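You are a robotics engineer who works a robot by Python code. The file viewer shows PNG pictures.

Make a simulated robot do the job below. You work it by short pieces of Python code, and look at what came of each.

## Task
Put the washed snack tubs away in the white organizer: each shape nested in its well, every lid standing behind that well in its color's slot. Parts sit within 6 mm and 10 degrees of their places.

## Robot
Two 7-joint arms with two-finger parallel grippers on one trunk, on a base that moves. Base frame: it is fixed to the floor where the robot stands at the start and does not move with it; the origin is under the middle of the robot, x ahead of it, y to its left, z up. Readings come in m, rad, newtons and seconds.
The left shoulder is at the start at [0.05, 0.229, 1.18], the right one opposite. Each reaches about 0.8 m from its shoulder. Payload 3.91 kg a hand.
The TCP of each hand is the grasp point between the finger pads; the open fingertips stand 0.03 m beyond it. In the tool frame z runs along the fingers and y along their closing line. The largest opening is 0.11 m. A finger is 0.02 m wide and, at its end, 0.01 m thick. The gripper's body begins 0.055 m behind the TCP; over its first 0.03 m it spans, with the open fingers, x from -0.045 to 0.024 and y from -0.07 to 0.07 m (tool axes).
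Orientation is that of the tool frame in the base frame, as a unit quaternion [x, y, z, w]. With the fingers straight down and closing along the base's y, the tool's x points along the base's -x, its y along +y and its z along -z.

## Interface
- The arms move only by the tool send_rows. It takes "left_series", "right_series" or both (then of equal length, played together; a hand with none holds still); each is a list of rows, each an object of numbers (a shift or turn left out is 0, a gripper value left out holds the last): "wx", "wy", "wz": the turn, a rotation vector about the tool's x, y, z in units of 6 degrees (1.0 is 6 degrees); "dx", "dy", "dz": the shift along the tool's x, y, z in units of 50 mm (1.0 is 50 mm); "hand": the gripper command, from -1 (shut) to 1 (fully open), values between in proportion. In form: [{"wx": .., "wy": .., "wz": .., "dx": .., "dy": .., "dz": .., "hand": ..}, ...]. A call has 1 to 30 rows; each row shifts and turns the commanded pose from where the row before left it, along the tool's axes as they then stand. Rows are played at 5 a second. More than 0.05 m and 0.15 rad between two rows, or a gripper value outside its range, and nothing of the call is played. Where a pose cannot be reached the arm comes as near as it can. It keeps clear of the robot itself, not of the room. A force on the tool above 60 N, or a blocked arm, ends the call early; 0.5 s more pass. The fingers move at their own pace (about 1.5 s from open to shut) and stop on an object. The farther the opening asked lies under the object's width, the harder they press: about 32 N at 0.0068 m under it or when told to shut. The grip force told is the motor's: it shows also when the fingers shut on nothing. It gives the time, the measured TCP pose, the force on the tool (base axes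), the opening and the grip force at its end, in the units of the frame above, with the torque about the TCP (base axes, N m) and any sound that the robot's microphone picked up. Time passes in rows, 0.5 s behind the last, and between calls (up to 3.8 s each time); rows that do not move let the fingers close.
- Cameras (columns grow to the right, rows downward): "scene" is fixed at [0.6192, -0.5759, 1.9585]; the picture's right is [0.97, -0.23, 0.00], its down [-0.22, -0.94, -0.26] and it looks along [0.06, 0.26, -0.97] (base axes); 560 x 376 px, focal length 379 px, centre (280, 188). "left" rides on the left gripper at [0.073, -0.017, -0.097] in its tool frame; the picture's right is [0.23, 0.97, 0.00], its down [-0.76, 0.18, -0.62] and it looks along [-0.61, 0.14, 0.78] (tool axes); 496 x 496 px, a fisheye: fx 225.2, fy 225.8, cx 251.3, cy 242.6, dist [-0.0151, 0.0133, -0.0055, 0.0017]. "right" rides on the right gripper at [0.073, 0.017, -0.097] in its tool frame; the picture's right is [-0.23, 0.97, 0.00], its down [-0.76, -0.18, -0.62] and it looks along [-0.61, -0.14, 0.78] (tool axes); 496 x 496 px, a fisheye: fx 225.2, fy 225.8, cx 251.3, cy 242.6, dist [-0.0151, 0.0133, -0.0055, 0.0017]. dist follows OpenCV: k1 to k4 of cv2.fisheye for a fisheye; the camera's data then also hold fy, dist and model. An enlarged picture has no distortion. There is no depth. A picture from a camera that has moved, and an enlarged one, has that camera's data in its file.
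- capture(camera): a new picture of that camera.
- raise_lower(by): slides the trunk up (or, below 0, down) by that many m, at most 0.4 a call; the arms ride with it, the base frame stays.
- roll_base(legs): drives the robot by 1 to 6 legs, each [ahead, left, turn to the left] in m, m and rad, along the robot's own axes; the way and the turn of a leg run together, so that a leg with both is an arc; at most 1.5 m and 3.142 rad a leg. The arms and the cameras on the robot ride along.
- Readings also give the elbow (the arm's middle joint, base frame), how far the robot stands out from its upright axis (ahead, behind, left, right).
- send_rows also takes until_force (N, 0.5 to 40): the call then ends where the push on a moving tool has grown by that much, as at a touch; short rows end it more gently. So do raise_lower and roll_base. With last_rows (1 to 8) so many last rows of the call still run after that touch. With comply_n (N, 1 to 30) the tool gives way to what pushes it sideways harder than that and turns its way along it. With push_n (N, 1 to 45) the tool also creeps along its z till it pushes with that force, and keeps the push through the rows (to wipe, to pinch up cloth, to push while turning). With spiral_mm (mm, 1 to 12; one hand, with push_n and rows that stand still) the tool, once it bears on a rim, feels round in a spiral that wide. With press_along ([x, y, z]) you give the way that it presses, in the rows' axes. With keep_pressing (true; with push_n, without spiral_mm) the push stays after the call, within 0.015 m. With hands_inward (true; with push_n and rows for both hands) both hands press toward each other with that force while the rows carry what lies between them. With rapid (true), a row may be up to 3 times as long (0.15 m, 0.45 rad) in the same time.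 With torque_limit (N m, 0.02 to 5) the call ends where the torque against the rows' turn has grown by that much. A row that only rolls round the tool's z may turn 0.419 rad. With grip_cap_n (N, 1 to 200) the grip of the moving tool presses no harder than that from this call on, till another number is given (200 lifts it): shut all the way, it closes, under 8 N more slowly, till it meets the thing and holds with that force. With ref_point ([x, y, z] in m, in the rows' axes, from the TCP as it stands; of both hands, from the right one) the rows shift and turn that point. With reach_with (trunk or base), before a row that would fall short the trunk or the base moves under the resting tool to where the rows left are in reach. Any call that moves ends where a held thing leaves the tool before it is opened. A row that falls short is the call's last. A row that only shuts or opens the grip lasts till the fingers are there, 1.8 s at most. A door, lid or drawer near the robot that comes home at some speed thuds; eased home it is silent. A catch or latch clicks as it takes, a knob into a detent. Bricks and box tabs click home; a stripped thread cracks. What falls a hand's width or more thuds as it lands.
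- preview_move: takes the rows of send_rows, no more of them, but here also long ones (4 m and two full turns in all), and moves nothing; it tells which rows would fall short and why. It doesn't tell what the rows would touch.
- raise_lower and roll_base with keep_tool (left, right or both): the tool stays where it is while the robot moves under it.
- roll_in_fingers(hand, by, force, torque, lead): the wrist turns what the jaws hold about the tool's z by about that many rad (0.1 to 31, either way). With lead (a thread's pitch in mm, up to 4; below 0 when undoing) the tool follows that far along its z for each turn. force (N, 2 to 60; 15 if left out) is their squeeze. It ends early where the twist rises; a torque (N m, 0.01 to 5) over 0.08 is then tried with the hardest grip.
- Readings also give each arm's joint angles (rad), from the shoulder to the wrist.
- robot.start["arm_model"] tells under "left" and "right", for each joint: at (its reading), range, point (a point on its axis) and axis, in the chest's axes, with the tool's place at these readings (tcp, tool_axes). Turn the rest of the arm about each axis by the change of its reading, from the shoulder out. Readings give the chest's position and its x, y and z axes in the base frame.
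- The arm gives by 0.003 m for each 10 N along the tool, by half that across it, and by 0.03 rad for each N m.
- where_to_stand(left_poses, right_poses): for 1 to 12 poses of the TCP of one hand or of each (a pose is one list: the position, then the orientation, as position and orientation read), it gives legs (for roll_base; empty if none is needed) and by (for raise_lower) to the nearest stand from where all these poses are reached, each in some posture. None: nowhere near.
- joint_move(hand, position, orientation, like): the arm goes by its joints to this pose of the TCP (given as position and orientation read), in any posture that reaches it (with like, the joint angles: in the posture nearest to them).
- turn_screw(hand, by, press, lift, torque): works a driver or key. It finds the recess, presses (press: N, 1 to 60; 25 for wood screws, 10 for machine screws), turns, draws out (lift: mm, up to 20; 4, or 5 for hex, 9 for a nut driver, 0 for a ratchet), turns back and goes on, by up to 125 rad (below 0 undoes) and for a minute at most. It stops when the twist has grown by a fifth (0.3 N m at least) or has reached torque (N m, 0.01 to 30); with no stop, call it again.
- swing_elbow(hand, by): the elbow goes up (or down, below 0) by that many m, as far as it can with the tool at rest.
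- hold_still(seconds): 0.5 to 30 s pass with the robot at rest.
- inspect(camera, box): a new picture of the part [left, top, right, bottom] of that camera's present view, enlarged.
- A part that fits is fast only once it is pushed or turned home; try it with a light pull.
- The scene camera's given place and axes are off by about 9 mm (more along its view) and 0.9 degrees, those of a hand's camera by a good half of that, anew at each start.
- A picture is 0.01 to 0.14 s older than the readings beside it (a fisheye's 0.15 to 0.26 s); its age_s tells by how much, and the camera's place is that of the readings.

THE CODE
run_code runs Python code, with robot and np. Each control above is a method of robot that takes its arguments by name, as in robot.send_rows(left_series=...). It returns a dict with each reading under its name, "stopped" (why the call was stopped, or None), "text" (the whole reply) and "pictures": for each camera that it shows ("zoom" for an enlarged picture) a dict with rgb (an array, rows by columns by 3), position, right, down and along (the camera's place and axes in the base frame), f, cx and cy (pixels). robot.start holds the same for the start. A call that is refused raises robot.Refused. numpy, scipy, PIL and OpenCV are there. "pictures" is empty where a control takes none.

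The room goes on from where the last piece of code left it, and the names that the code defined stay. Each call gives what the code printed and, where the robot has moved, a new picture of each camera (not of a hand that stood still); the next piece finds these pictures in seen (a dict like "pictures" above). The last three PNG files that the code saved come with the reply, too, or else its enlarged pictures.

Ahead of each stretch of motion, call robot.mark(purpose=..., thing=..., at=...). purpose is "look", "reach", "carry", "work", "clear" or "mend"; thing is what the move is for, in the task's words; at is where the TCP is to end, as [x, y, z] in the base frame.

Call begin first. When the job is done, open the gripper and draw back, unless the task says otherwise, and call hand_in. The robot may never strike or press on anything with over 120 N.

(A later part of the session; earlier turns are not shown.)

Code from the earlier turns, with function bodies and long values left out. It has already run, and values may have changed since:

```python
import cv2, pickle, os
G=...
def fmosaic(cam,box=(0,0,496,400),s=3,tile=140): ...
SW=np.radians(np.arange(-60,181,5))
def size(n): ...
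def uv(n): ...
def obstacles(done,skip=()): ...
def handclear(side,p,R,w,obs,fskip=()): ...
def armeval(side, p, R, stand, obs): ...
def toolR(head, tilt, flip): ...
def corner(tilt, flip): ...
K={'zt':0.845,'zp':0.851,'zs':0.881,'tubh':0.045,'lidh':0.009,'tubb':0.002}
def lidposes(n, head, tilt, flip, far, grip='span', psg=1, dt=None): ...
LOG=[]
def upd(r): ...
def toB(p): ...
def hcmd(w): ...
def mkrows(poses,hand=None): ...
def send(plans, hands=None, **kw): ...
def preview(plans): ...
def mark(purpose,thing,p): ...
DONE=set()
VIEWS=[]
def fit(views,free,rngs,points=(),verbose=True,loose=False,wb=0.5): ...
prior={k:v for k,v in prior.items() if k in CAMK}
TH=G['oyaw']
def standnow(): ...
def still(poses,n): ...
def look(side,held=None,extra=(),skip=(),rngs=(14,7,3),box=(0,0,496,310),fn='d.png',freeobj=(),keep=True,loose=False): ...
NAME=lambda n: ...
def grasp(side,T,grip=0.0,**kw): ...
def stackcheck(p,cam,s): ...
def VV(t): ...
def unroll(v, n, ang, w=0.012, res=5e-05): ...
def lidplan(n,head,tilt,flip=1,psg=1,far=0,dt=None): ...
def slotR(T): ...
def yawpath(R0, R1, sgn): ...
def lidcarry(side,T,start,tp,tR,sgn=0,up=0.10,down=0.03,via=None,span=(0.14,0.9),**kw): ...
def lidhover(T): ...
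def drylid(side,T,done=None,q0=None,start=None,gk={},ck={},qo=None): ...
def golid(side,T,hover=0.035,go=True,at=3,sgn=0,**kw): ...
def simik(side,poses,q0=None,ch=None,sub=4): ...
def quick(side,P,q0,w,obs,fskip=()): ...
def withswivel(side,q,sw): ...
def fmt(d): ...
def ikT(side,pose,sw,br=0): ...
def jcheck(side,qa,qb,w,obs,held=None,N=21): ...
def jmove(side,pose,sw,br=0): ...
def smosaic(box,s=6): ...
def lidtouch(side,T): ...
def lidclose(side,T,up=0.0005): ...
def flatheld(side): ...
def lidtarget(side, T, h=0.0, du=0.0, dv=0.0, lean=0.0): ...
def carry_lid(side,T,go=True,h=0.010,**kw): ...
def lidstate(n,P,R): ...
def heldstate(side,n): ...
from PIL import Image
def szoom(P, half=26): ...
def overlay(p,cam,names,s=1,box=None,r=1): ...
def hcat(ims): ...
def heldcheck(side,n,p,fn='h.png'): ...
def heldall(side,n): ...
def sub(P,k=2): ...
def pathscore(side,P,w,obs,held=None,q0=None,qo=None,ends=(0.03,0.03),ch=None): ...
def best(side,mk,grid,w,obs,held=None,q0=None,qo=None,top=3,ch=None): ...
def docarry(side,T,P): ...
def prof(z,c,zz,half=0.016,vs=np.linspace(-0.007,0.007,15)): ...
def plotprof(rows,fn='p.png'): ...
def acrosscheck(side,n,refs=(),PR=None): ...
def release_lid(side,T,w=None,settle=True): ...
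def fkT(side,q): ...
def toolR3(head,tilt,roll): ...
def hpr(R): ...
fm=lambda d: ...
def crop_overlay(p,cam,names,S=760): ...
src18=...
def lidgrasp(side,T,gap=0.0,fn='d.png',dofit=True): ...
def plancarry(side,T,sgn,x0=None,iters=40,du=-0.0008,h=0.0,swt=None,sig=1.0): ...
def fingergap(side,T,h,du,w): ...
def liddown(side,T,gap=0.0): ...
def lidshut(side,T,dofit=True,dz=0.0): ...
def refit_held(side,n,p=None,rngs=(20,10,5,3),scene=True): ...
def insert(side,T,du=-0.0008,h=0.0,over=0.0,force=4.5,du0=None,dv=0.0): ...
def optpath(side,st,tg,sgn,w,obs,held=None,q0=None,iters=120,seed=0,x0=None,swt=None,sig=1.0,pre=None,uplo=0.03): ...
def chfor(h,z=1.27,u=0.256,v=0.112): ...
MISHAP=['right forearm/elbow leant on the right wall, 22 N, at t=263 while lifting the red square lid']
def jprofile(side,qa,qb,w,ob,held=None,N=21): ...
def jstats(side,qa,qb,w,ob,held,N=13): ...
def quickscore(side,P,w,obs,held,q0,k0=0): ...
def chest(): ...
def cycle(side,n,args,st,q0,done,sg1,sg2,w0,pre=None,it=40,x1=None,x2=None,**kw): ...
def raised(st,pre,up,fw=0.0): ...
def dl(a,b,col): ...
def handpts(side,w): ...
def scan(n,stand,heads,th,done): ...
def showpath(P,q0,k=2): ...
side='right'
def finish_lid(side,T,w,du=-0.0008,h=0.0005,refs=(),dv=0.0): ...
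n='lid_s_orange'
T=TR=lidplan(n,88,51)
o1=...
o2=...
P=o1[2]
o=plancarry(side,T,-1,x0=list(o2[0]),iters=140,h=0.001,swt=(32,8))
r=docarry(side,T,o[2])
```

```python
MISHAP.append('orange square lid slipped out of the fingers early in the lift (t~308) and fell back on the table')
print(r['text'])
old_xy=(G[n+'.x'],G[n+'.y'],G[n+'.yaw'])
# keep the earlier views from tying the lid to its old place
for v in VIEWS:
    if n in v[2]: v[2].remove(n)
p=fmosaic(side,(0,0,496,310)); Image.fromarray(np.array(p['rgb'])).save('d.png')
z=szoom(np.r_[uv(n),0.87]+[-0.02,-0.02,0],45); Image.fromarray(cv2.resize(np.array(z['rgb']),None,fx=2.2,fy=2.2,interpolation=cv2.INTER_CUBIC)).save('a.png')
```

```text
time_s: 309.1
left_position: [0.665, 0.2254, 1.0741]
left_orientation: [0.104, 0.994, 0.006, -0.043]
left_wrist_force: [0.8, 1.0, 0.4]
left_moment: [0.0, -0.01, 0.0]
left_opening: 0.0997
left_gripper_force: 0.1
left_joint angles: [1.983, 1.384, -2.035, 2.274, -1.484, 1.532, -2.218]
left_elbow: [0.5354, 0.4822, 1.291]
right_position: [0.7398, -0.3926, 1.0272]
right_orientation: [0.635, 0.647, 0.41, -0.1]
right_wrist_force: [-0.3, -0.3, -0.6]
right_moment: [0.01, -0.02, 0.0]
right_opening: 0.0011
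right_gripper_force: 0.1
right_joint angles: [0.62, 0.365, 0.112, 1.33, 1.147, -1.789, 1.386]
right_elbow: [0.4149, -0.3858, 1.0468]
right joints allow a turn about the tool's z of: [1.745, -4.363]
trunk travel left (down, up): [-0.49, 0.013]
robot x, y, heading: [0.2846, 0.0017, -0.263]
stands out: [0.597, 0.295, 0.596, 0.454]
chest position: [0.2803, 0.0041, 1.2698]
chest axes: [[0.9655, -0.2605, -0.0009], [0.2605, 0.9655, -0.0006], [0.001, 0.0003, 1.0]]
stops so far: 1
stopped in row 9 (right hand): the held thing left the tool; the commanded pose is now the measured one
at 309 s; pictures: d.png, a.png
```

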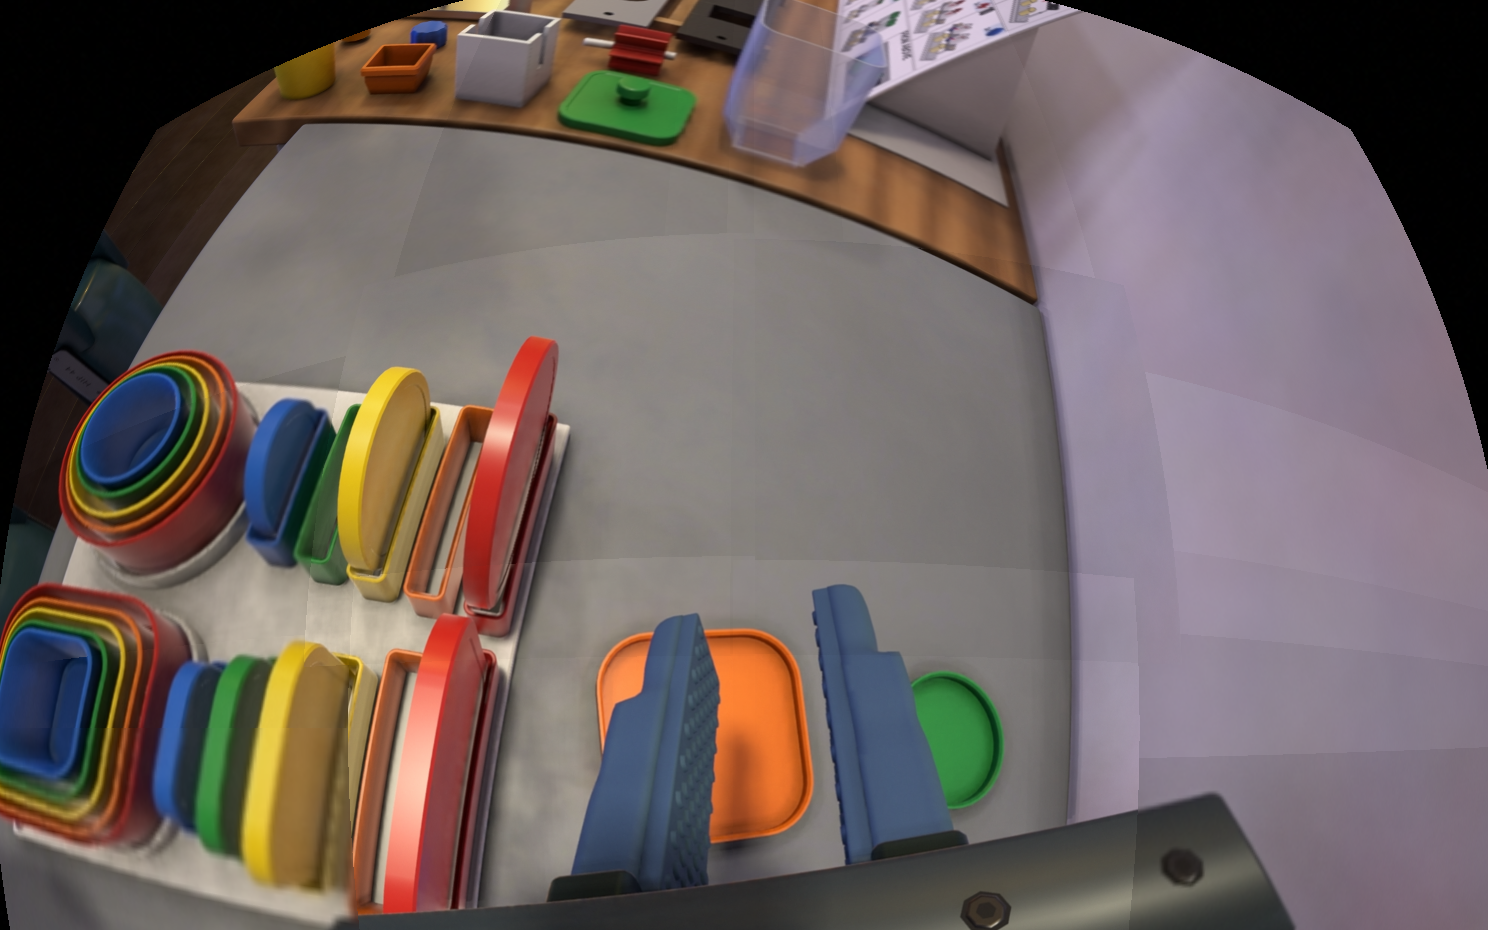

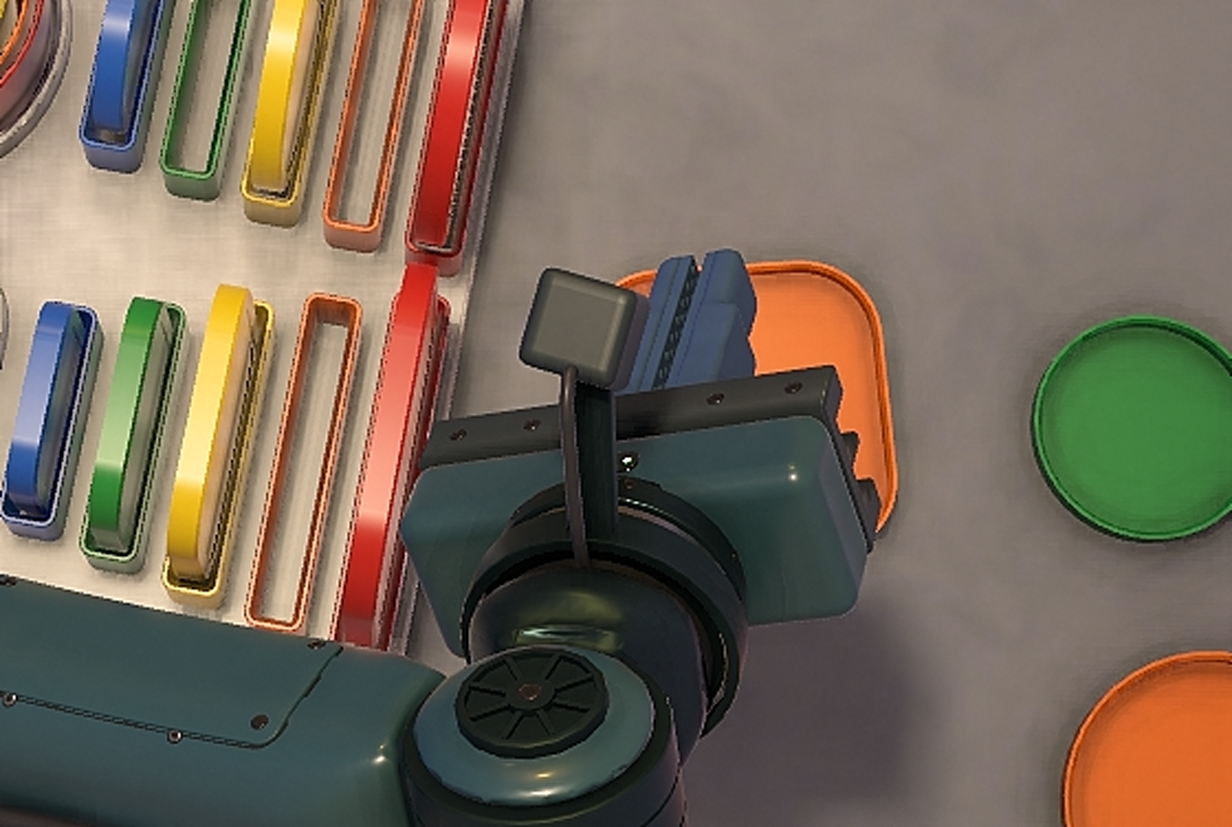

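```python
r=upd(robot.hold_still(seconds=0.5))
xy=toB(np.r_[0.860,-0.058,0]); G[n+'.x'],G[n+'.y']=xy[:2]; G[n+'.yaw']=np.radians(13)+TH
for k in ('.x','.y','.yaw'): prior.pop(n+k,None)
p=look(side,skip=[n],fn=None); z=szoom(np.r_[uv(n),0.86],30); z['view']='z'
fit([(p,side,[n]),(z,'scene',[n])],[n+'.x',n+'.y',n+'.yaw'],(30,16,8,4,3)); print(uv(n),np.degrees(G[n+'.yaw']-TH))
Image.fromarray(hcat([crop_overlay(p,side,[n]),crop_overlay(z,'scene',[n])])).save('h.png')
```

```text
v57(r) n148 0.27px; 
  tool [ 0.8348 -0.0757  1.0297] vs reading [0.9693 0.4691 1.071 ] mm [-0.01 -0.09  0.06] deg
v57(r) n39 0.54px; z(s) n43 0.22px; 
[ 0.8625 -0.0554] 14.312349429941449
at 310 s; pictures: scene, h.png
```

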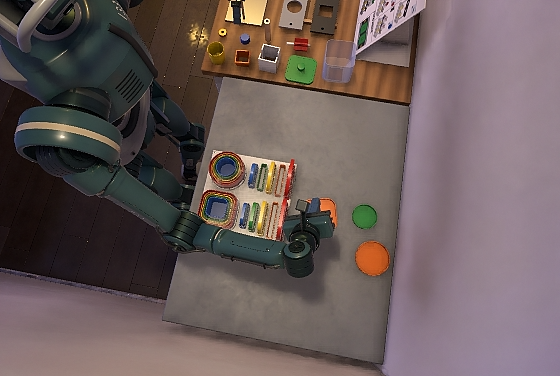

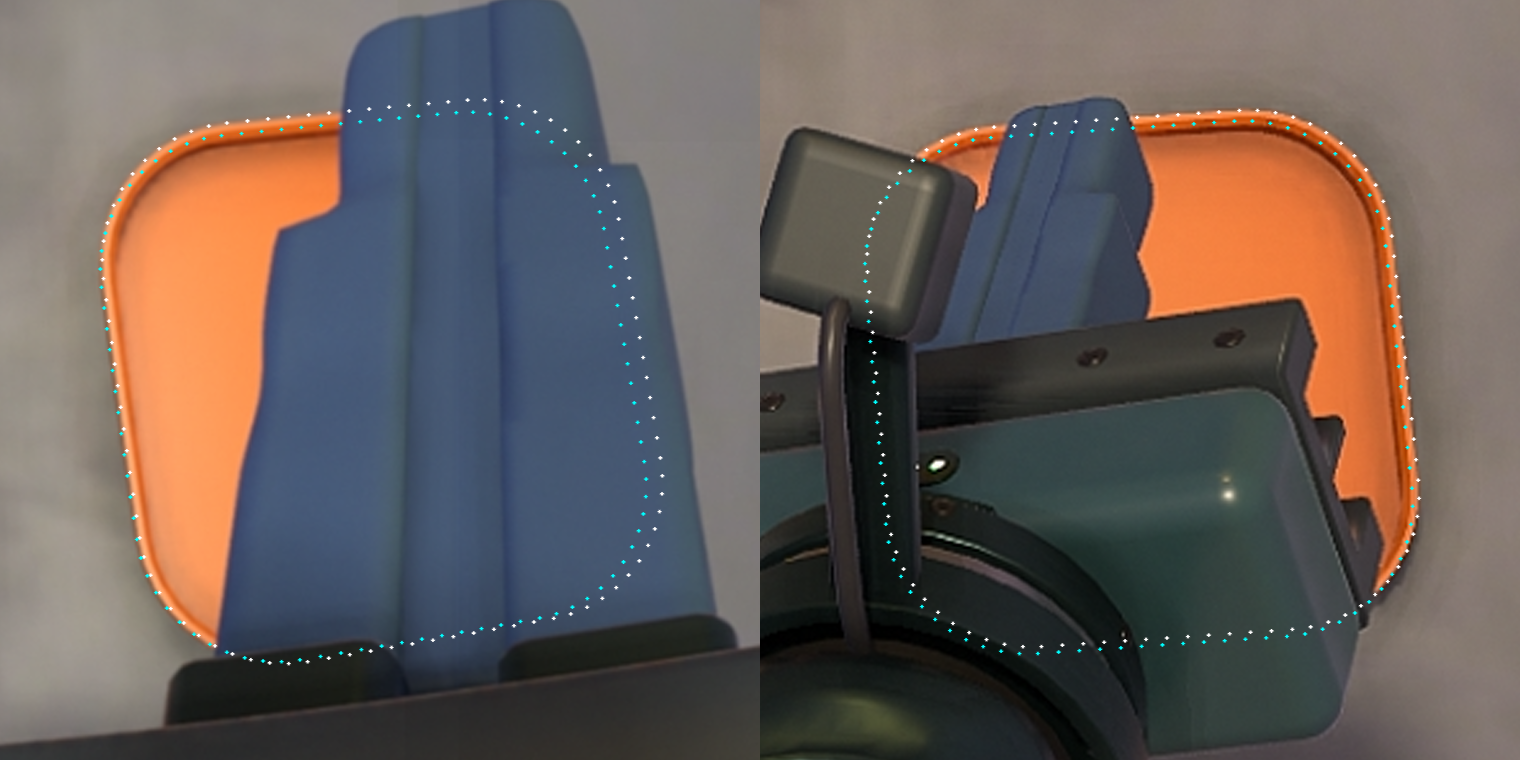

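```python
S=standnow(); ob=obstacles(DONE,[n]); obs=obstacles(DONE)
for hd in (104,-76):
    for th in (48,51,54):
        T=lidplan(n,hd,th,dt=0.0); hc=handclear(side,*T['pk'],0.11,ob,('table',)); e=armeval(side,*T['pk'],S,ob); hp_=handclear(side,*T['pl'],0.097,ob)
        if e is None: print(hd,th,'out'); continue
        print(hd,th,'q4 %.0f hand %.3f %s fing %.3f %s | place %.3f %s'%(np.degrees(e['q'][0,0,3]),*hc,*hp_[:2]))
        for i in range(12,37,4): print('     ',round(np.degrees(SW[i])),e['q'][i,0].round(2),e['env'][i].round(3),e['jm'][i,0].round(2))
```

```text
104 48 out
104 51 out
104 54 out
-76 48 q4 38 hand 0.010 lid_r_red fing 0.016 lid_r_red | place 0.007 tub_s_blue
      0 [ 0.76 -0.18 -0.19  0.67 -0.83 -1.6  -1.38] 0.006 0.22
      20 [ 0.8  -0.08 -0.51  0.67 -0.49 -1.67 -1.29] 0.007 0.32
      40 [ 0.87  0.01 -0.84  0.67 -0.15 -1.71 -1.18] 0.01 0.3
      60 [ 0.97  0.07 -1.18  0.67  0.2  -1.7  -1.06] 0.015 0.3
      80 [ 1.08  0.09 -1.52  0.67  0.54 -1.66 -0.95] 0.02 0.35
      100 [ 1.19  0.08 -1.86  0.67  0.87 -1.59 -0.87] 0.025 0.37
      120 [ 1.29  0.03 -2.19  0.67  1.2  -1.49 -0.81] 0.028 0.37
-76 51 q4 35 hand 0.009 lid_r_red fing 0.016 lid_r_red | place 0.015 tub_s_blue
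      0 [ 0.78 -0.2  -0.2   0.6  -0.87 -1.59 -1.34] -0.0 0.2
      20 [ 0.82 -0.1  -0.52  0.6  -0.54 -1.66 -1.26] 0.001 0.3
      40 [ 0.88 -0.02 -0.85  0.6  -0.19 -1.7  -1.16] 0.004 0.3
      60 [ 0.97  0.03 -1.19  0.6   0.15 -1.7  -1.06] 0.008 0.3
      80 [ 1.07  0.05 -1.53  0.6   0.5  -1.66 -0.96] 0.012 0.3
      100 [ 1.17  0.04 -1.87  0.6   0.84 -1.6  -0.87] 0.017 0.3
      120 [ 1.26 -0.01 -2.2   0.6   1.17 -1.51 -0.82] 0.021 0.3
-76 54 q4 30 hand 0.009 lid_r_red fing 0.015 lid_r_red | place 0.023 tub_s_blue
      0 [ 0.81 -0.21 -0.2   0.52 -0.92 -1.58 -1.29] -0.005 0.19
      20 [ 0.84 -0.13 -0.53  0.52 -0.58 -1.64 -1.22] -0.005 0.22
      40 [ 0.9  -0.06 -0.86  0.52 -0.24 -1.68 -1.14] -0.003 0.22
      60 [ 0.97 -0.02 -1.2   0.52  0.11 -1.69 -1.05] 0.001 0.22
      80 [ 1.06  0.   -1.54  0.52  0.46 -1.66 -0.96] 0.004 0.22
      100 [ 1.15 -0.01 -1.87  0.52  0.8  -1.61 -0.89] 0.008 0.22
      120 [ 1.23 -0.05 -2.21  0.52  1.14 -1.53 -0.83] 0.012 0.22
at 310 s; pictures: none, as the robot has not moved
```

```python
import inspect as _i, types
fs=[k for k,v in list(globals().items()) if isinstance(v,types.FunctionType) and not k.startswith('_')]
out=[]
for k in fs:
    try: out.append(k+str(_i.signature(globals()[k])))
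    except Exception as e: out.append(k)
print('; '.join(out)[:7500])
```

```text
zoom(cam, box, name=None); mosaic(box, s=5, cam='scene'); least_squares(fun, x0, jac='2-point', bounds=(-inf, inf), method='trf', ftol=1e-08, xtol=1e-08, gtol=1e-08, x_scale=None, loss='linear', f_scale=1.0, diff_step=None, tr_solver=None, tr_options=None, jac_sparsity=None, max_nfev=None, verbose=0, args=(), kwargs=None, callback=None, workers=None); camR(p); ray(p, u, v); proj(p, P); onz(p, u, v, z); tri(rs); T2B(u, v, th=None); B2T(x, y, th=None); rect(p, z, u0, u1, v0, v1, res=0.0007, grid=0.05); map_coordinates(input, coordinates, output=None, order=3, mode='constant', cval=0.0, prefilter=True); gaussian_filter1d(input, sigma, axis=-1, order=0, output=None, mode='reflect', cval=0.0, truncate=4.0, *, radius=None); outline(a, b, rc, n=96); circle(a, n=96); Rz(a); model(name, G); corr(p, cam, G); hue_sat(c); edges(p, q, P, col, rng, loose=False); draw(p, cam, names, fn=None, s=1, G_=None); fmosaic(cam, box=(0, 0, 496, 400), s=3, tile=140); fit(views, free, rngs, points=(), verbose=True, loose=False, wb=0.5); quat(R); poseT(u, v, z, yaw=0, tilt=0); stand_of(r); rodr(a, t); fk(side, q); rv(R); poseof(r, s); boxpts(lo, hi); drawboxes(p, cam, boxes, pos, R, s=2); HB(sy); Rx_(a); Ry_(a); ikall(side, p, R, sw=array([-1.0472, -0.9599, -0.8727, -0.7854, -0.6981, -0.6109, -0.5236, -0.4363, -0.3491, -0.2618, -0.1745, -0.0873,  0.    ,  0.0873,  0.1745,  0.2618,  0.3491,
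        0.4363,  0.5236,  0.6109,  0.6981,  0.7854,  0.8727,  0.9599,  1.0472,  1.1345,  1.2217,  1.309 ,  1.3963,  1.4835,  1.5708,  1.6581,  1.7453,  1.8326,
        1.9199,  2.0071,  2.0944,  2.1817,  2.2689,  2.3562,  2.4435,  2.5307,  2.618 ,  2.7053,  2.7925,  2.8798,  2.9671,  3.0543,  3.1416])); qmargin(q); sdf(P, obs); gridbox(lo, hi, n); handpts(side, w); size(n); uv(n); slotuv(s, c); welluv(s); obstacles(done, skip=()); handclear(side, p, R, w, obs, fskip=()); torso_d(P); armeval(side, p, R, stand, obs); toolR(head, tilt, flip); corner(tilt, flip); score(e, br=None, lo=0, hi=110); lidposes(n, head, tilt, flip, far, grip='span', psg=1, dt=None); lidsearch(n, stand, done, tilts=(40, 45, 50, 55), fars=(1, 0), top=4, sides=('left', 'right'), brs=(0, 1), flips=(0, 1)); tubposes(n, head, tilt, flip, head2, psg=1, depth=None); rng_(e, br, em=0.01); tubsearch(n, stand, done, side, top=4, brs=(0, 1), tilts=(0, 15, 25, 35), flips=(0, 1)); upd(r); cur(side); toB(p); chest(); qnow(side); expR(v); sm(x); dense(pts, Rs, blend=0.06, span=(0, 1), n=400); timed(P, RR, v=0.042, w=0.135, v0=0.012, v1=0.01, acc=0.012); hcmd(w); mkrows(poses, hand=None); swivel(side, q); simik(side, poses, q0=None, ch=None, sub=4); armclear(side, q, obs, ch=None); bodypts(side, q, ch=None); check(side, poses, w, obs, held=None, fskip=(), q0=None, ch=None, qo=None, show=True); report(r, sides=('left', 'right')); send(plans, hands=None, **kw); preview(plans); mark(purpose, thing, p); minimize(fun, x0, args=(), method=None, jac=None, hess=None, hessp=None, bounds=None, constraints=(), tol=None, callback=None, options=None); qpath(x, tt=array([0.    , 0.0417, 0.0833, 0.125 , 0.1667, 0.2083, 0.25  , 0.2917, 0.3333, 0.375 , 0.4167, 0.4583, 0.5   , 0.5417, 0.5833, 0.625 , 0.6667, 0.7083, 0.75  ,
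       0.7917, 0.8333, 0.875 , 0.9167, 0.9583, 1.    ])); resid(x); both(side, pose, stand, obs, dz); best(side, mk, grid, w, obs, held=None, q0=None, qo=None, top=3, ch=None); lindev(side, qa, qb); ol(a, b, rc); two(o, z, o2, z2); keysof(name); addview(p, cam, names, tag=None); vkeys(views); show(keys, s=1000); fingerviews(side, w=None, tag=''); FB(w); crop(z, pos, R, sg, w=0.11, s=6, hw=45); tipf(pose, sx, sg, w=0.11); campose(z, side); rectc(p, cam, z, *a, **k); basenow(); legto(u, v, h); fitall(rngs=(6, 3), extra=()); syncK(); wellimg(p, cam, z, a=0.0565, wu=None); standnow(); still(poses, n); statics(skip=()); setfr(name, pT, RT, sp=0.003, sr=0.04); getfr(name); toolfromview(p, side); look(side, held=None, extra=(), skip=(), rngs=(14, 7, 3), box=(0, 0, 496, 310), fn='d.png', freeobj=(), keep=True, loose=False); objpose(n); grab(side, n, pose=None); heldpts(side, n); toolfor(side, P, Ro); descend(side, tp, tR, fast=0.005, over=0.003, slow=0.0012, force=3.0, hands=None, dirv=(0, 0, 1.0)); placed(n, P, R); tubplan(n, head, tilt, flip, head2, psg=1, depth=None); transit(side, tp, tR, up=0.05, down=0.03, zmin=None, span=(0.1, 0.9), via=None, Rs=(), start=None, blend=None, **kw); release(P, w, wnext=None, at=4); fkpose(r, side); NAME(n); recor(side); assume(side, pose); grasp(side, T, grip=0.0, **kw); outer_rim(n); carry_tub(side, T, lift=0.07, via=None, Rs=(), go=True, span=(0.12, 0.88), clear=0.016, **kw); lowest(side, R); nest(side, T, gap=0.0015, xy=None); letgo(side, n, w, **kw); goto(side, T, hover=0.035, go=True, at=3, **kw); wellcheck(p, cam, s, fn='d.png', res=0.00016); rimfit(p, cam, n, z0, xy=None, rngs=(8, 4, 3), szz=0.004); levelR(side); dry(side, T, q0=None, start=None, done=None, gk={}, ck={}); goto2(plans, hover=0.035, go=True, mk='right', kws={}); worst(side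, P, obs); stackcheck(p, cam, s); VV(t); unroll(v, n, ang, w=0.012, res=5e-05); lidplan(n, head, tilt, flip=1, psg=1, far=0, dt=None); slotR(T); yawpath(R0, R1, sgn); lidcarry(side, T, start, tp, tR, sgn=0, up=0.1, down=0.03, via=None, span=(0.14, 0.9), **kw); lidhover(T); drylid(side, T, done=None, q0=None, start=None, gk={}, ck={}, qo=None); golid(side, T, hover=0.035, go=True, at=3, sgn=0, **kw); quick(side, P, q0, w, obs, fskip=()); withswivel(side, q, sw); fmt(d); ikT(side, pose, sw, br=0); jcheck(side, qa, qb, w, obs, held=None, N=21); jmove(side, pose, sw, br=0); smosaic(box, s=6); lidtouch(side, T); lidclose(side, T, up=0.0005); flatheld(side); lidtarget(side, T, h=0.0, du=0.0, dv=0.0, lean=0.0); carry_lid(side, T, go=True, h=0.01, **kw); lidstate(n, P, R); heldstate(side, n); szoom(P, half=26); overlay(p, cam, names, s=1, box=None, r=1); hcat(ims); heldcheck(side, n, p, fn='h.png'); insert(side, T, du=-0.0008, h=0.0, over=0.0, force=4.5, du0=None, dv=0.0); heldall(side, n); sub(P, k=2); pathscore(side, P, w, obs, held=None, q0=None, qo=None, ends=(0.03, 0.03), ch=None); mk(**kw); lidgrasp(side, T, gap=0.0, fn='d.png', dofit=True, dxy=(0, 0)); docarry(side, T, P); prof(z, c, zz, half=0.016, vs=array([-0.007, -0.006, -0.005, -0.004, -0.003, -0.002, -0.001,  0.   ,  0.001,  0.002,  0.003,  0.004,  0.005,  0.006,  0.007])); plotprof(rows, fn='p.png'); acrosscheck(side, n, refs=(), PR=None); release_lid(side, T, w=None, settle=True); fkT(side, q); toolR3(head, tilt, roll); hpr(R); quickscore(side, P, w, obs, held, q0, k0=0); optpath(side, st, tg, sgn, w, obs, held=None, q0=None, iters=120, seed=0, x0=None, swt=None, sig=1.0, pre=None, uplo=0.03); fm(d); crop_overlay(p, cam, names, S=760); plancarry(side, T, sgn, x0=None, iters=40, du=-0.0008, h=0.0, swt=None, sig=1.0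); fingergap(side, T, h, du, w); liddown(side, T, gap=0.0); lidshut(side, T, dofit=True, dz=0.0); refit_held(side, n, p=None, rngs=(20, 10, 5, 3), scene=True); chfor(h, z=1.27, u=0.256, v=0.112); jprofile(side, qa, qb, w, ob, held=None, N=21); jstats(side, qa, qb, w, ob, held, N=13); cycle(side, n, args, st, q0, done, sg1, sg2, w0, pre=None, it=40, x1=None, x2=None, **kw); raised(st, pre, up, fw=0.0); dl(a, b, col); scan(n, stand, heads, th, done); showpath(P, q0, k=2); finish_lid(side, T, w, du=-0.0008, h=0.0005, refs=(), dv=0.0)
at 310 s; pictures: none, as the robot has not moved
```

```python
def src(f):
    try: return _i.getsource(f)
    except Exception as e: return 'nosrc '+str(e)
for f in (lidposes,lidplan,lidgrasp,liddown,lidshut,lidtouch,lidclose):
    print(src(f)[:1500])
r=robot.capture(camera='scene')
from PIL import Image
Image.fromarray(r['pictures']['scene']['rgb']).resize((1120,752),Image.LANCZOS).save('a.png')
r2=robot.capture(camera='right')
Image.fromarray(r2['pictures']['right']['rgb']).resize((992,992),Image.LANCZOS).save('b.png')
```

```text
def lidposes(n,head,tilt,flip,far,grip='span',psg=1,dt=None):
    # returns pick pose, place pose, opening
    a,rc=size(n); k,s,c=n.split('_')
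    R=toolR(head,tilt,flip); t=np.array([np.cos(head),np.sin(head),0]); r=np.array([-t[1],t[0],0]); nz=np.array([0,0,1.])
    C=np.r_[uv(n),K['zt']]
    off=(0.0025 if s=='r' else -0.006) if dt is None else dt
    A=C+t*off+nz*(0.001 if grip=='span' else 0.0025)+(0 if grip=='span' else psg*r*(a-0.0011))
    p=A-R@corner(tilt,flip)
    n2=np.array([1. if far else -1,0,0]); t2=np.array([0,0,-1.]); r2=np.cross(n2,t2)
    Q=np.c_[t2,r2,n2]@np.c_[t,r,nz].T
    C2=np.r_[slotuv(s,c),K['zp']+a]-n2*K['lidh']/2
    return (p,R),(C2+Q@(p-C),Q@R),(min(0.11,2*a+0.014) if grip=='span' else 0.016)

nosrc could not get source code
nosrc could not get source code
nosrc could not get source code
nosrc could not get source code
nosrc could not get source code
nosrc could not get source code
at 310 s; pictures: a.png, b.png
```

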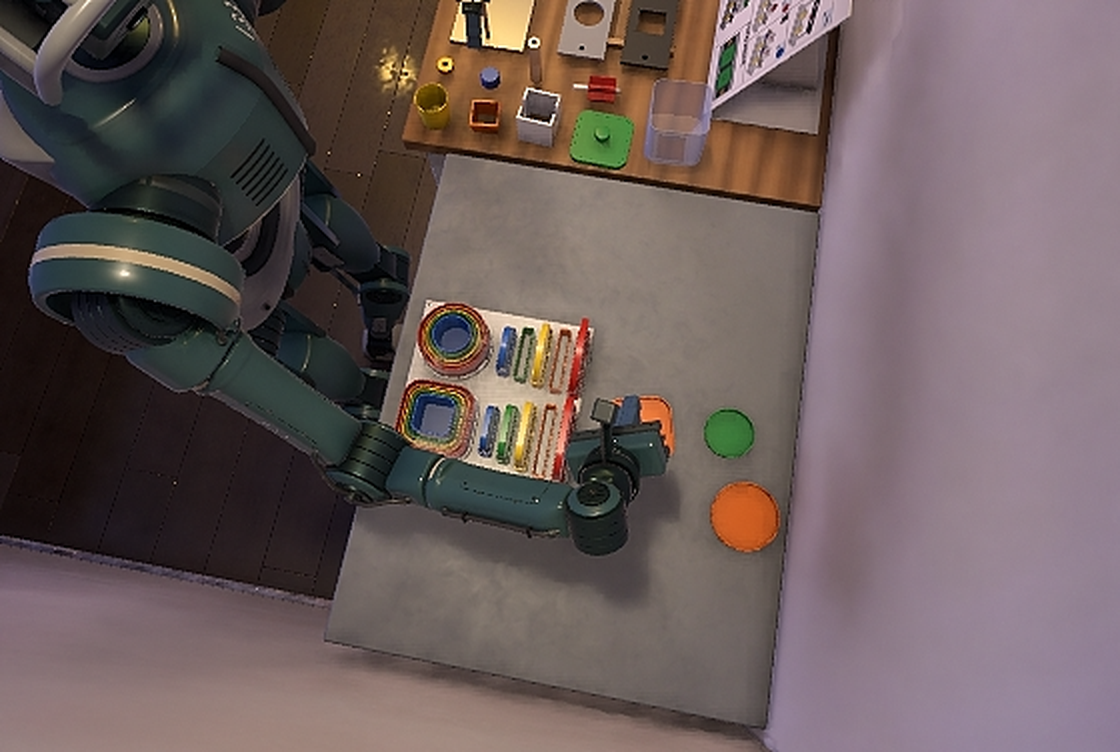

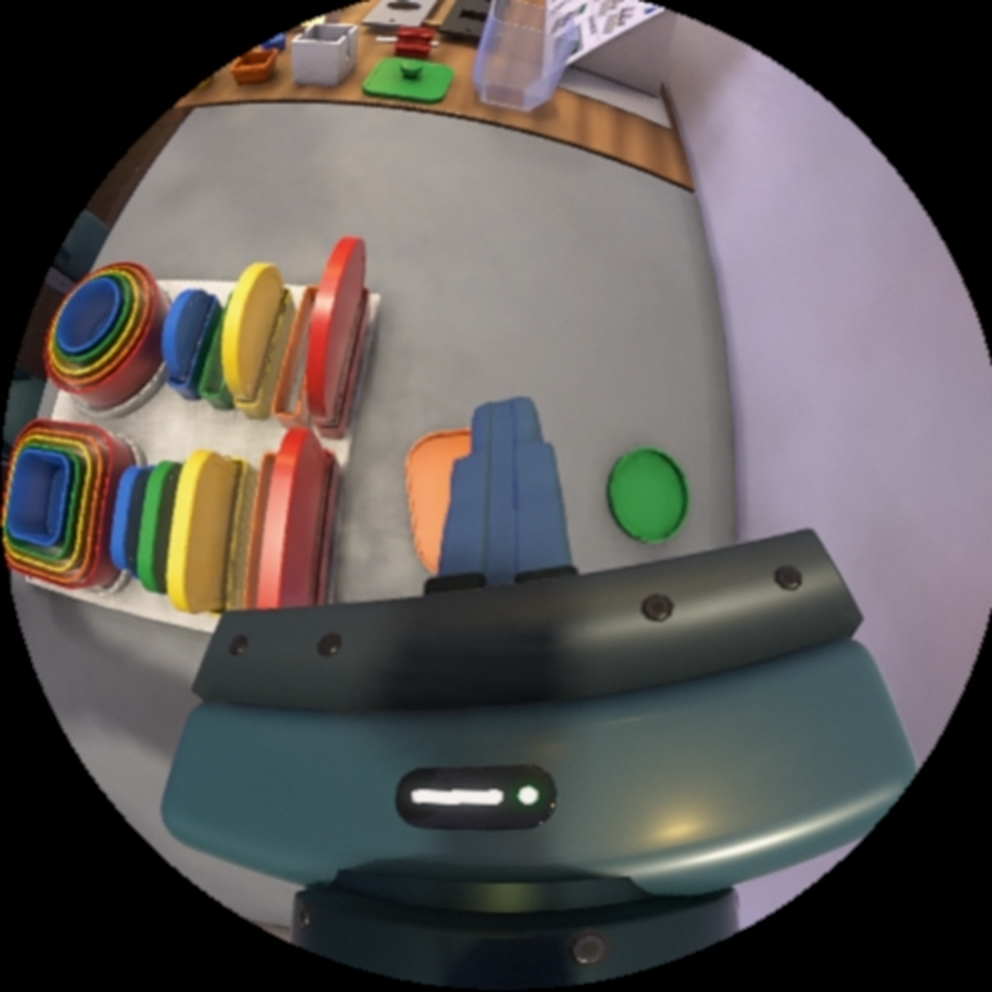

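```python
import dis, io
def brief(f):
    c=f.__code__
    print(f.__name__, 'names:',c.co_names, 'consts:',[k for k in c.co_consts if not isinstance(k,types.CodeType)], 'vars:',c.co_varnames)
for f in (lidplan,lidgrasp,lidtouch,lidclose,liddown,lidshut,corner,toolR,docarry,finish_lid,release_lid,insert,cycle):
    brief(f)
for n_ in ['lid_s_orange','lid_s_red','lid_s_yellow','lid_r_orange','lid_r_green','lid_r_red']:
    print(n_,size(n_))
print(K)
print({k:(v if not isinstance(v,tuple) else '...') for k,v in T.items()})
```

```text
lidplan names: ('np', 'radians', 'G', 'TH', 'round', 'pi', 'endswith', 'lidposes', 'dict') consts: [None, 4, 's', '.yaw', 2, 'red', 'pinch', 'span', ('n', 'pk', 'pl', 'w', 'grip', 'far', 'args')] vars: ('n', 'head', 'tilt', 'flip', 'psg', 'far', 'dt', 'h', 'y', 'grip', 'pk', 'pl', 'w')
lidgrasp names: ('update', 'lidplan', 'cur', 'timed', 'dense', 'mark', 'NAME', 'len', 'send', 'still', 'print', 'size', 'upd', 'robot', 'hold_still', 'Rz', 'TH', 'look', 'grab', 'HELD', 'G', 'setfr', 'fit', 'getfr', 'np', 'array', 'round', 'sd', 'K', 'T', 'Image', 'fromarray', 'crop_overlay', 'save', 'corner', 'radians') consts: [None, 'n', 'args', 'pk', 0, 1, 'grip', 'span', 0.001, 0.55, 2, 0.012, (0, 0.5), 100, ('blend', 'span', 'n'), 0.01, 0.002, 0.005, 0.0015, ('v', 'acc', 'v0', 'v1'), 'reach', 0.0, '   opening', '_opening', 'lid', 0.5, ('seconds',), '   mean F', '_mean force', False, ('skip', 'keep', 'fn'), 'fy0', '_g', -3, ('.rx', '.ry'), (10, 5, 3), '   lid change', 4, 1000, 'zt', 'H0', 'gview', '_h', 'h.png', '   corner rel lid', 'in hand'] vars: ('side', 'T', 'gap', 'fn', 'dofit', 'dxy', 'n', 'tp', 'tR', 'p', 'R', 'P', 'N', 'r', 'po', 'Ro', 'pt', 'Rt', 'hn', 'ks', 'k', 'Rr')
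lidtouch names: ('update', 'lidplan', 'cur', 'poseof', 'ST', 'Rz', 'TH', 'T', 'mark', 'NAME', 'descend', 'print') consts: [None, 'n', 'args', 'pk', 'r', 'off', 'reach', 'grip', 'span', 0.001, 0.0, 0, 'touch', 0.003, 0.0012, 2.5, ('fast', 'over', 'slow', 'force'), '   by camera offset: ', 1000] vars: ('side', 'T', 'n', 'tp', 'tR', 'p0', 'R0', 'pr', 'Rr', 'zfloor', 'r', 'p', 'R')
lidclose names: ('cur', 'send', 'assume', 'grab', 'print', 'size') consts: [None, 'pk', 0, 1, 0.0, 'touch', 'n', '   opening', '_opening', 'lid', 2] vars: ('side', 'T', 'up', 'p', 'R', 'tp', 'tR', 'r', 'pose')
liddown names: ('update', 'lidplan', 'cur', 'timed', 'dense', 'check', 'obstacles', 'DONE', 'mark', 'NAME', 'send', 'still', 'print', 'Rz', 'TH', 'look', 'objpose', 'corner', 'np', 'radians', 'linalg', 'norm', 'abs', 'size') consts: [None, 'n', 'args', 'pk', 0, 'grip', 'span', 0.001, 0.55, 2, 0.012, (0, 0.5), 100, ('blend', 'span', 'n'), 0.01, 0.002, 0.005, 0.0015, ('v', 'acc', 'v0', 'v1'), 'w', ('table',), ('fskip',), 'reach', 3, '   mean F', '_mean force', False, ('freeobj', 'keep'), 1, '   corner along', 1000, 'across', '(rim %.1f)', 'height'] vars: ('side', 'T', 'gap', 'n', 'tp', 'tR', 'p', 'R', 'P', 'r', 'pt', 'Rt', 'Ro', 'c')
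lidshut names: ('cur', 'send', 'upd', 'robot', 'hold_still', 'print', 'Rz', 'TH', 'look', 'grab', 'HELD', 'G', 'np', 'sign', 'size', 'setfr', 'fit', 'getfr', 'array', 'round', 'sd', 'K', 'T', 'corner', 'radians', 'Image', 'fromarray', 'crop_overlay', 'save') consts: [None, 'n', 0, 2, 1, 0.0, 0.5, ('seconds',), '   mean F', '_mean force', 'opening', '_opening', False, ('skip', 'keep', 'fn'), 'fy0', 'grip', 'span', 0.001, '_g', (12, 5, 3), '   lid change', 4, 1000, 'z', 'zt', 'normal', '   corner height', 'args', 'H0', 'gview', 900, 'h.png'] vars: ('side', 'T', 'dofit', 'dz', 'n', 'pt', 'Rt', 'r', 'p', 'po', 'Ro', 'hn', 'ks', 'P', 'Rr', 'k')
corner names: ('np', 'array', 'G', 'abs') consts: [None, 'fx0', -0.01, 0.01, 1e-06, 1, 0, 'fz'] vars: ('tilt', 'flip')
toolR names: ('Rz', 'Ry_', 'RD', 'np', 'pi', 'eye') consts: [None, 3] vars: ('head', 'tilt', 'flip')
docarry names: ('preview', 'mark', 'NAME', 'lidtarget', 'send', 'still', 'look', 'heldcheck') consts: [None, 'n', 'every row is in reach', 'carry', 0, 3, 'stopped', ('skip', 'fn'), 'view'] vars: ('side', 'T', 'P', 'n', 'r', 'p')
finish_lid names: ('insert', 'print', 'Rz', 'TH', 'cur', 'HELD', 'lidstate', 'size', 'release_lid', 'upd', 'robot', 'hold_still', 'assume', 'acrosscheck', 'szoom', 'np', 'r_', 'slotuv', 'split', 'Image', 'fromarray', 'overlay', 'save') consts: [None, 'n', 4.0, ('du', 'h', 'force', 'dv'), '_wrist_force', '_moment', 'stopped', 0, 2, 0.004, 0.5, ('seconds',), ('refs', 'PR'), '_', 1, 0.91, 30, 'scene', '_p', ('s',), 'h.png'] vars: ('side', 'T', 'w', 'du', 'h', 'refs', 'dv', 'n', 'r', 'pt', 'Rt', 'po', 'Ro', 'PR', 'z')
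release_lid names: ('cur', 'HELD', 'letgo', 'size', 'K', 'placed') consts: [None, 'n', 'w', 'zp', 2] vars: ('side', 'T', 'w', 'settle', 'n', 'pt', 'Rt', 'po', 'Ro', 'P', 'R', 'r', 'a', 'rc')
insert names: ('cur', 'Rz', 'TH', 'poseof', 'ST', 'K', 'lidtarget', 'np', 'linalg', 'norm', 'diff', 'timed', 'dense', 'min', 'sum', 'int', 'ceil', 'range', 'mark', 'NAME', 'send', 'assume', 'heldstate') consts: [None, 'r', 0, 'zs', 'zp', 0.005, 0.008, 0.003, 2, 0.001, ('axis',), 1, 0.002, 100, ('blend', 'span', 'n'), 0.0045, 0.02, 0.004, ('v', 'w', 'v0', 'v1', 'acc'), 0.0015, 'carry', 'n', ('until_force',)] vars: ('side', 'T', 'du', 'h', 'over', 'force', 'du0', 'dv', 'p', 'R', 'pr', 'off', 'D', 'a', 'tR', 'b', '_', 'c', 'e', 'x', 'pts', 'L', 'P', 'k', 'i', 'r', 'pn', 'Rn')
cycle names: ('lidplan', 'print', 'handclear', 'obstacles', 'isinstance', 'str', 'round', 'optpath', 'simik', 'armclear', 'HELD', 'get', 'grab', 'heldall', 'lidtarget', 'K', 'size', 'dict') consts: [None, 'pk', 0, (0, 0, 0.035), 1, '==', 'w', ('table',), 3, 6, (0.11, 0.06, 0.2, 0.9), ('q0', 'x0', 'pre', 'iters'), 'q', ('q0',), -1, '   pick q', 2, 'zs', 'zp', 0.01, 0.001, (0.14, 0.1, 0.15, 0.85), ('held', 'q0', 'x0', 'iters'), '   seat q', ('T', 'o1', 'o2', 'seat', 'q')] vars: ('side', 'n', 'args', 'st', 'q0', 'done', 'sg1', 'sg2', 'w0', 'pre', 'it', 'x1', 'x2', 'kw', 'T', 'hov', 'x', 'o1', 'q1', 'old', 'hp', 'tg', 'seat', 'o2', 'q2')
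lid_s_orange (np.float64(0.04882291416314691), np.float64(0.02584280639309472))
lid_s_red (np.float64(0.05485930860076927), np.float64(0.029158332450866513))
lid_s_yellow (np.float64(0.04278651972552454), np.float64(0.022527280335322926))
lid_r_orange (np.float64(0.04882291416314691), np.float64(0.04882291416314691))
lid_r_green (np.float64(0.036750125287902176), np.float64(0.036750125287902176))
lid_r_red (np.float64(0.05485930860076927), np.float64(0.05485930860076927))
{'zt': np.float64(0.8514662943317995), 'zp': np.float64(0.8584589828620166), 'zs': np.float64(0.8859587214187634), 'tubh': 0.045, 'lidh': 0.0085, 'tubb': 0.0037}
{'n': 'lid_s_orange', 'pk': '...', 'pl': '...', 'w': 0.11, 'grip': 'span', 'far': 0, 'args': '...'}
at 310 s; pictures: none, as the robot has not moved
```

```python
gv=TR['gview']
print(gv.keys())
im=Image.fromarray(gv['rgb']).crop((120,130,400,340)).resize((1120,840),Image.LANCZOS); im.save('a.png')
print(TR['H0'])
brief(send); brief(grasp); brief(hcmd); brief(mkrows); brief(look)
```

```text
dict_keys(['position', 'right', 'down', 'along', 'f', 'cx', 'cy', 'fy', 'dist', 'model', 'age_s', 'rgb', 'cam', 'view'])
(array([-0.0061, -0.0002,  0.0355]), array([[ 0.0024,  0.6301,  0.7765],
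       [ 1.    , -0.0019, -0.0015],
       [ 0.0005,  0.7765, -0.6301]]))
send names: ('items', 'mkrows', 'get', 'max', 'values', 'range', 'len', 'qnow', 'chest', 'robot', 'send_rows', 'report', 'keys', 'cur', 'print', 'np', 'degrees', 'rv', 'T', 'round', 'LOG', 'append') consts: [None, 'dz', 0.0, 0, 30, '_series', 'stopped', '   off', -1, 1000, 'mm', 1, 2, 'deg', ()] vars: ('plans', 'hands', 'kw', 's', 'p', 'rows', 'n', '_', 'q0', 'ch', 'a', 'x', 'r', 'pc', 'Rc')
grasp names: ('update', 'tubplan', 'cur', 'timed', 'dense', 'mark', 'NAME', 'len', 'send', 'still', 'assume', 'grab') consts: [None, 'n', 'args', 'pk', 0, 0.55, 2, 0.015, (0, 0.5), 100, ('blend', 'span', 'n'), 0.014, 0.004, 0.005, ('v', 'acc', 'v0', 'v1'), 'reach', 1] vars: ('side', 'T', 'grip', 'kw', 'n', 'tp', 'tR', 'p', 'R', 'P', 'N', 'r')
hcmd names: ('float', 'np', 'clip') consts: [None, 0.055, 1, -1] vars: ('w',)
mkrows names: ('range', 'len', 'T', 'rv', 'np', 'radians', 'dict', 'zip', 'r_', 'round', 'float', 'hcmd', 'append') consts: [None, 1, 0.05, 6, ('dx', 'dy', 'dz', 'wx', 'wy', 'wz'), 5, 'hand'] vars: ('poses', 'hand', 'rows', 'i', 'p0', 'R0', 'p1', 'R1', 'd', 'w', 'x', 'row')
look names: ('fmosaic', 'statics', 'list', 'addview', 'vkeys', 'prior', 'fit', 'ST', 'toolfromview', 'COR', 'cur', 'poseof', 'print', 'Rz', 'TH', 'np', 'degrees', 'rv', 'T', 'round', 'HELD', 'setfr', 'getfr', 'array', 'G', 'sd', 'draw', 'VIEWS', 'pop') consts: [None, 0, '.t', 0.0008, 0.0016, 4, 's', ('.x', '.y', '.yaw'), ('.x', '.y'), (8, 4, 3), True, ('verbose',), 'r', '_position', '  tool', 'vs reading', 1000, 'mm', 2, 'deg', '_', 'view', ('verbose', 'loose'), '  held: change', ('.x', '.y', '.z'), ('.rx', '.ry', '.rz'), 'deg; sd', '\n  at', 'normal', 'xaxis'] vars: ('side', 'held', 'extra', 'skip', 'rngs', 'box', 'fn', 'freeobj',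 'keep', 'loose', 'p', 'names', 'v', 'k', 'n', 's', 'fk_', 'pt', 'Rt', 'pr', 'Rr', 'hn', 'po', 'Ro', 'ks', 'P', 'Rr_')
at 310 s; pictures: a.png
```

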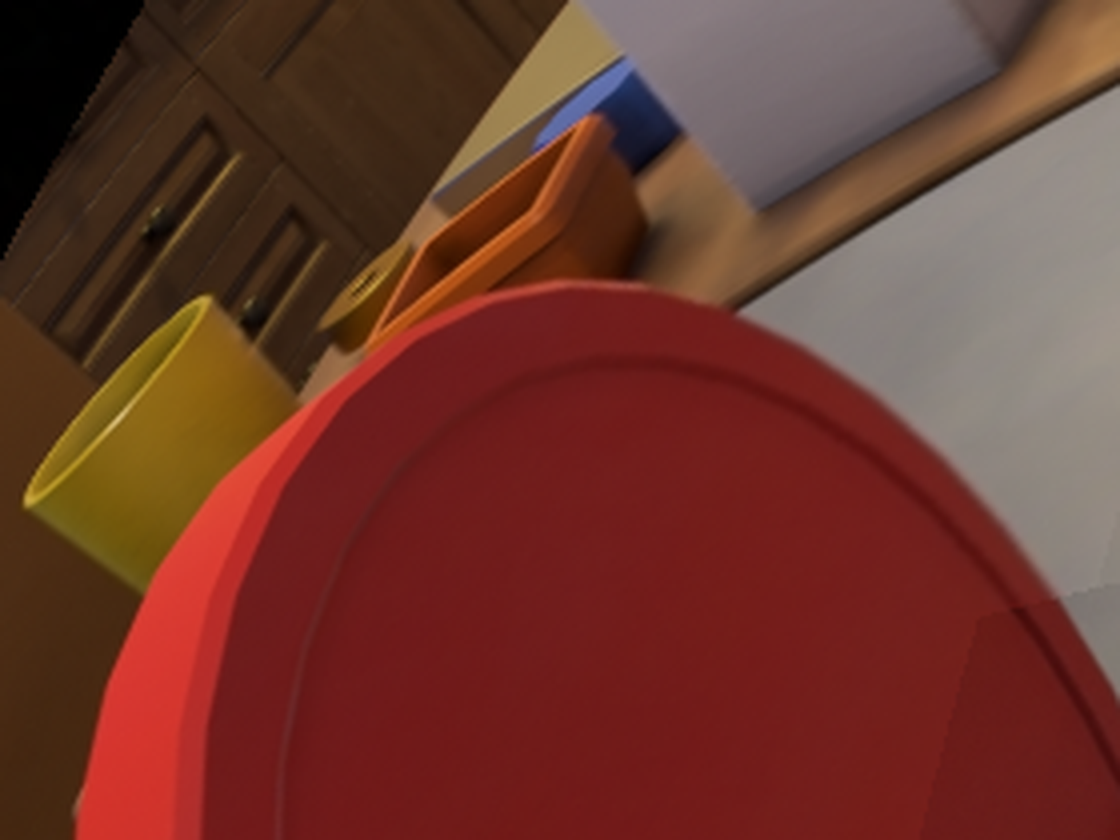

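```python
print(gv['rgb'].shape)
im=Image.fromarray(gv['rgb']); s=1000/im.size[0]; im.resize((1000,int(im.size[1]*s)),Image.LANCZOS).save('a.png')
print(len(LOG)); 
for e in LOG[-4:]:
    print(type(e), len(e))
    for x in e:
        if isinstance(x,dict) and 'text' in x: print(x['text'][:1500])
        else: print('  ',type(x), (list(x.keys()) if isinstance(x,dict) else ''))
```

```text
(930, 1488, 3)
82
<class 'tuple'> 6
   <class 'str'> 
   <class 'list'> 
   <class 'numpy.ndarray'> 
   <class 'tuple'> 
   <class 'numpy.ndarray'> 
   <class 'tuple'> 
<class 'tuple'> 6
   <class 'str'> 
   <class 'list'> 
   <class 'numpy.ndarray'> 
   <class 'tuple'> 
   <class 'numpy.ndarray'> 
   <class 'tuple'> 
<class 'tuple'> 6
   <class 'str'> 
   <class 'list'> 
   <class 'numpy.ndarray'> 
   <class 'tuple'> 
   <class 'numpy.ndarray'> 
   <class 'tuple'> 
<class 'tuple'> 6
   <class 'str'> 
   <class 'list'> 
   <class 'numpy.ndarray'> 
   <class 'tuple'> 
   <class 'numpy.ndarray'> 
   <class 'tuple'>
at 310 s; pictures: a.png
```

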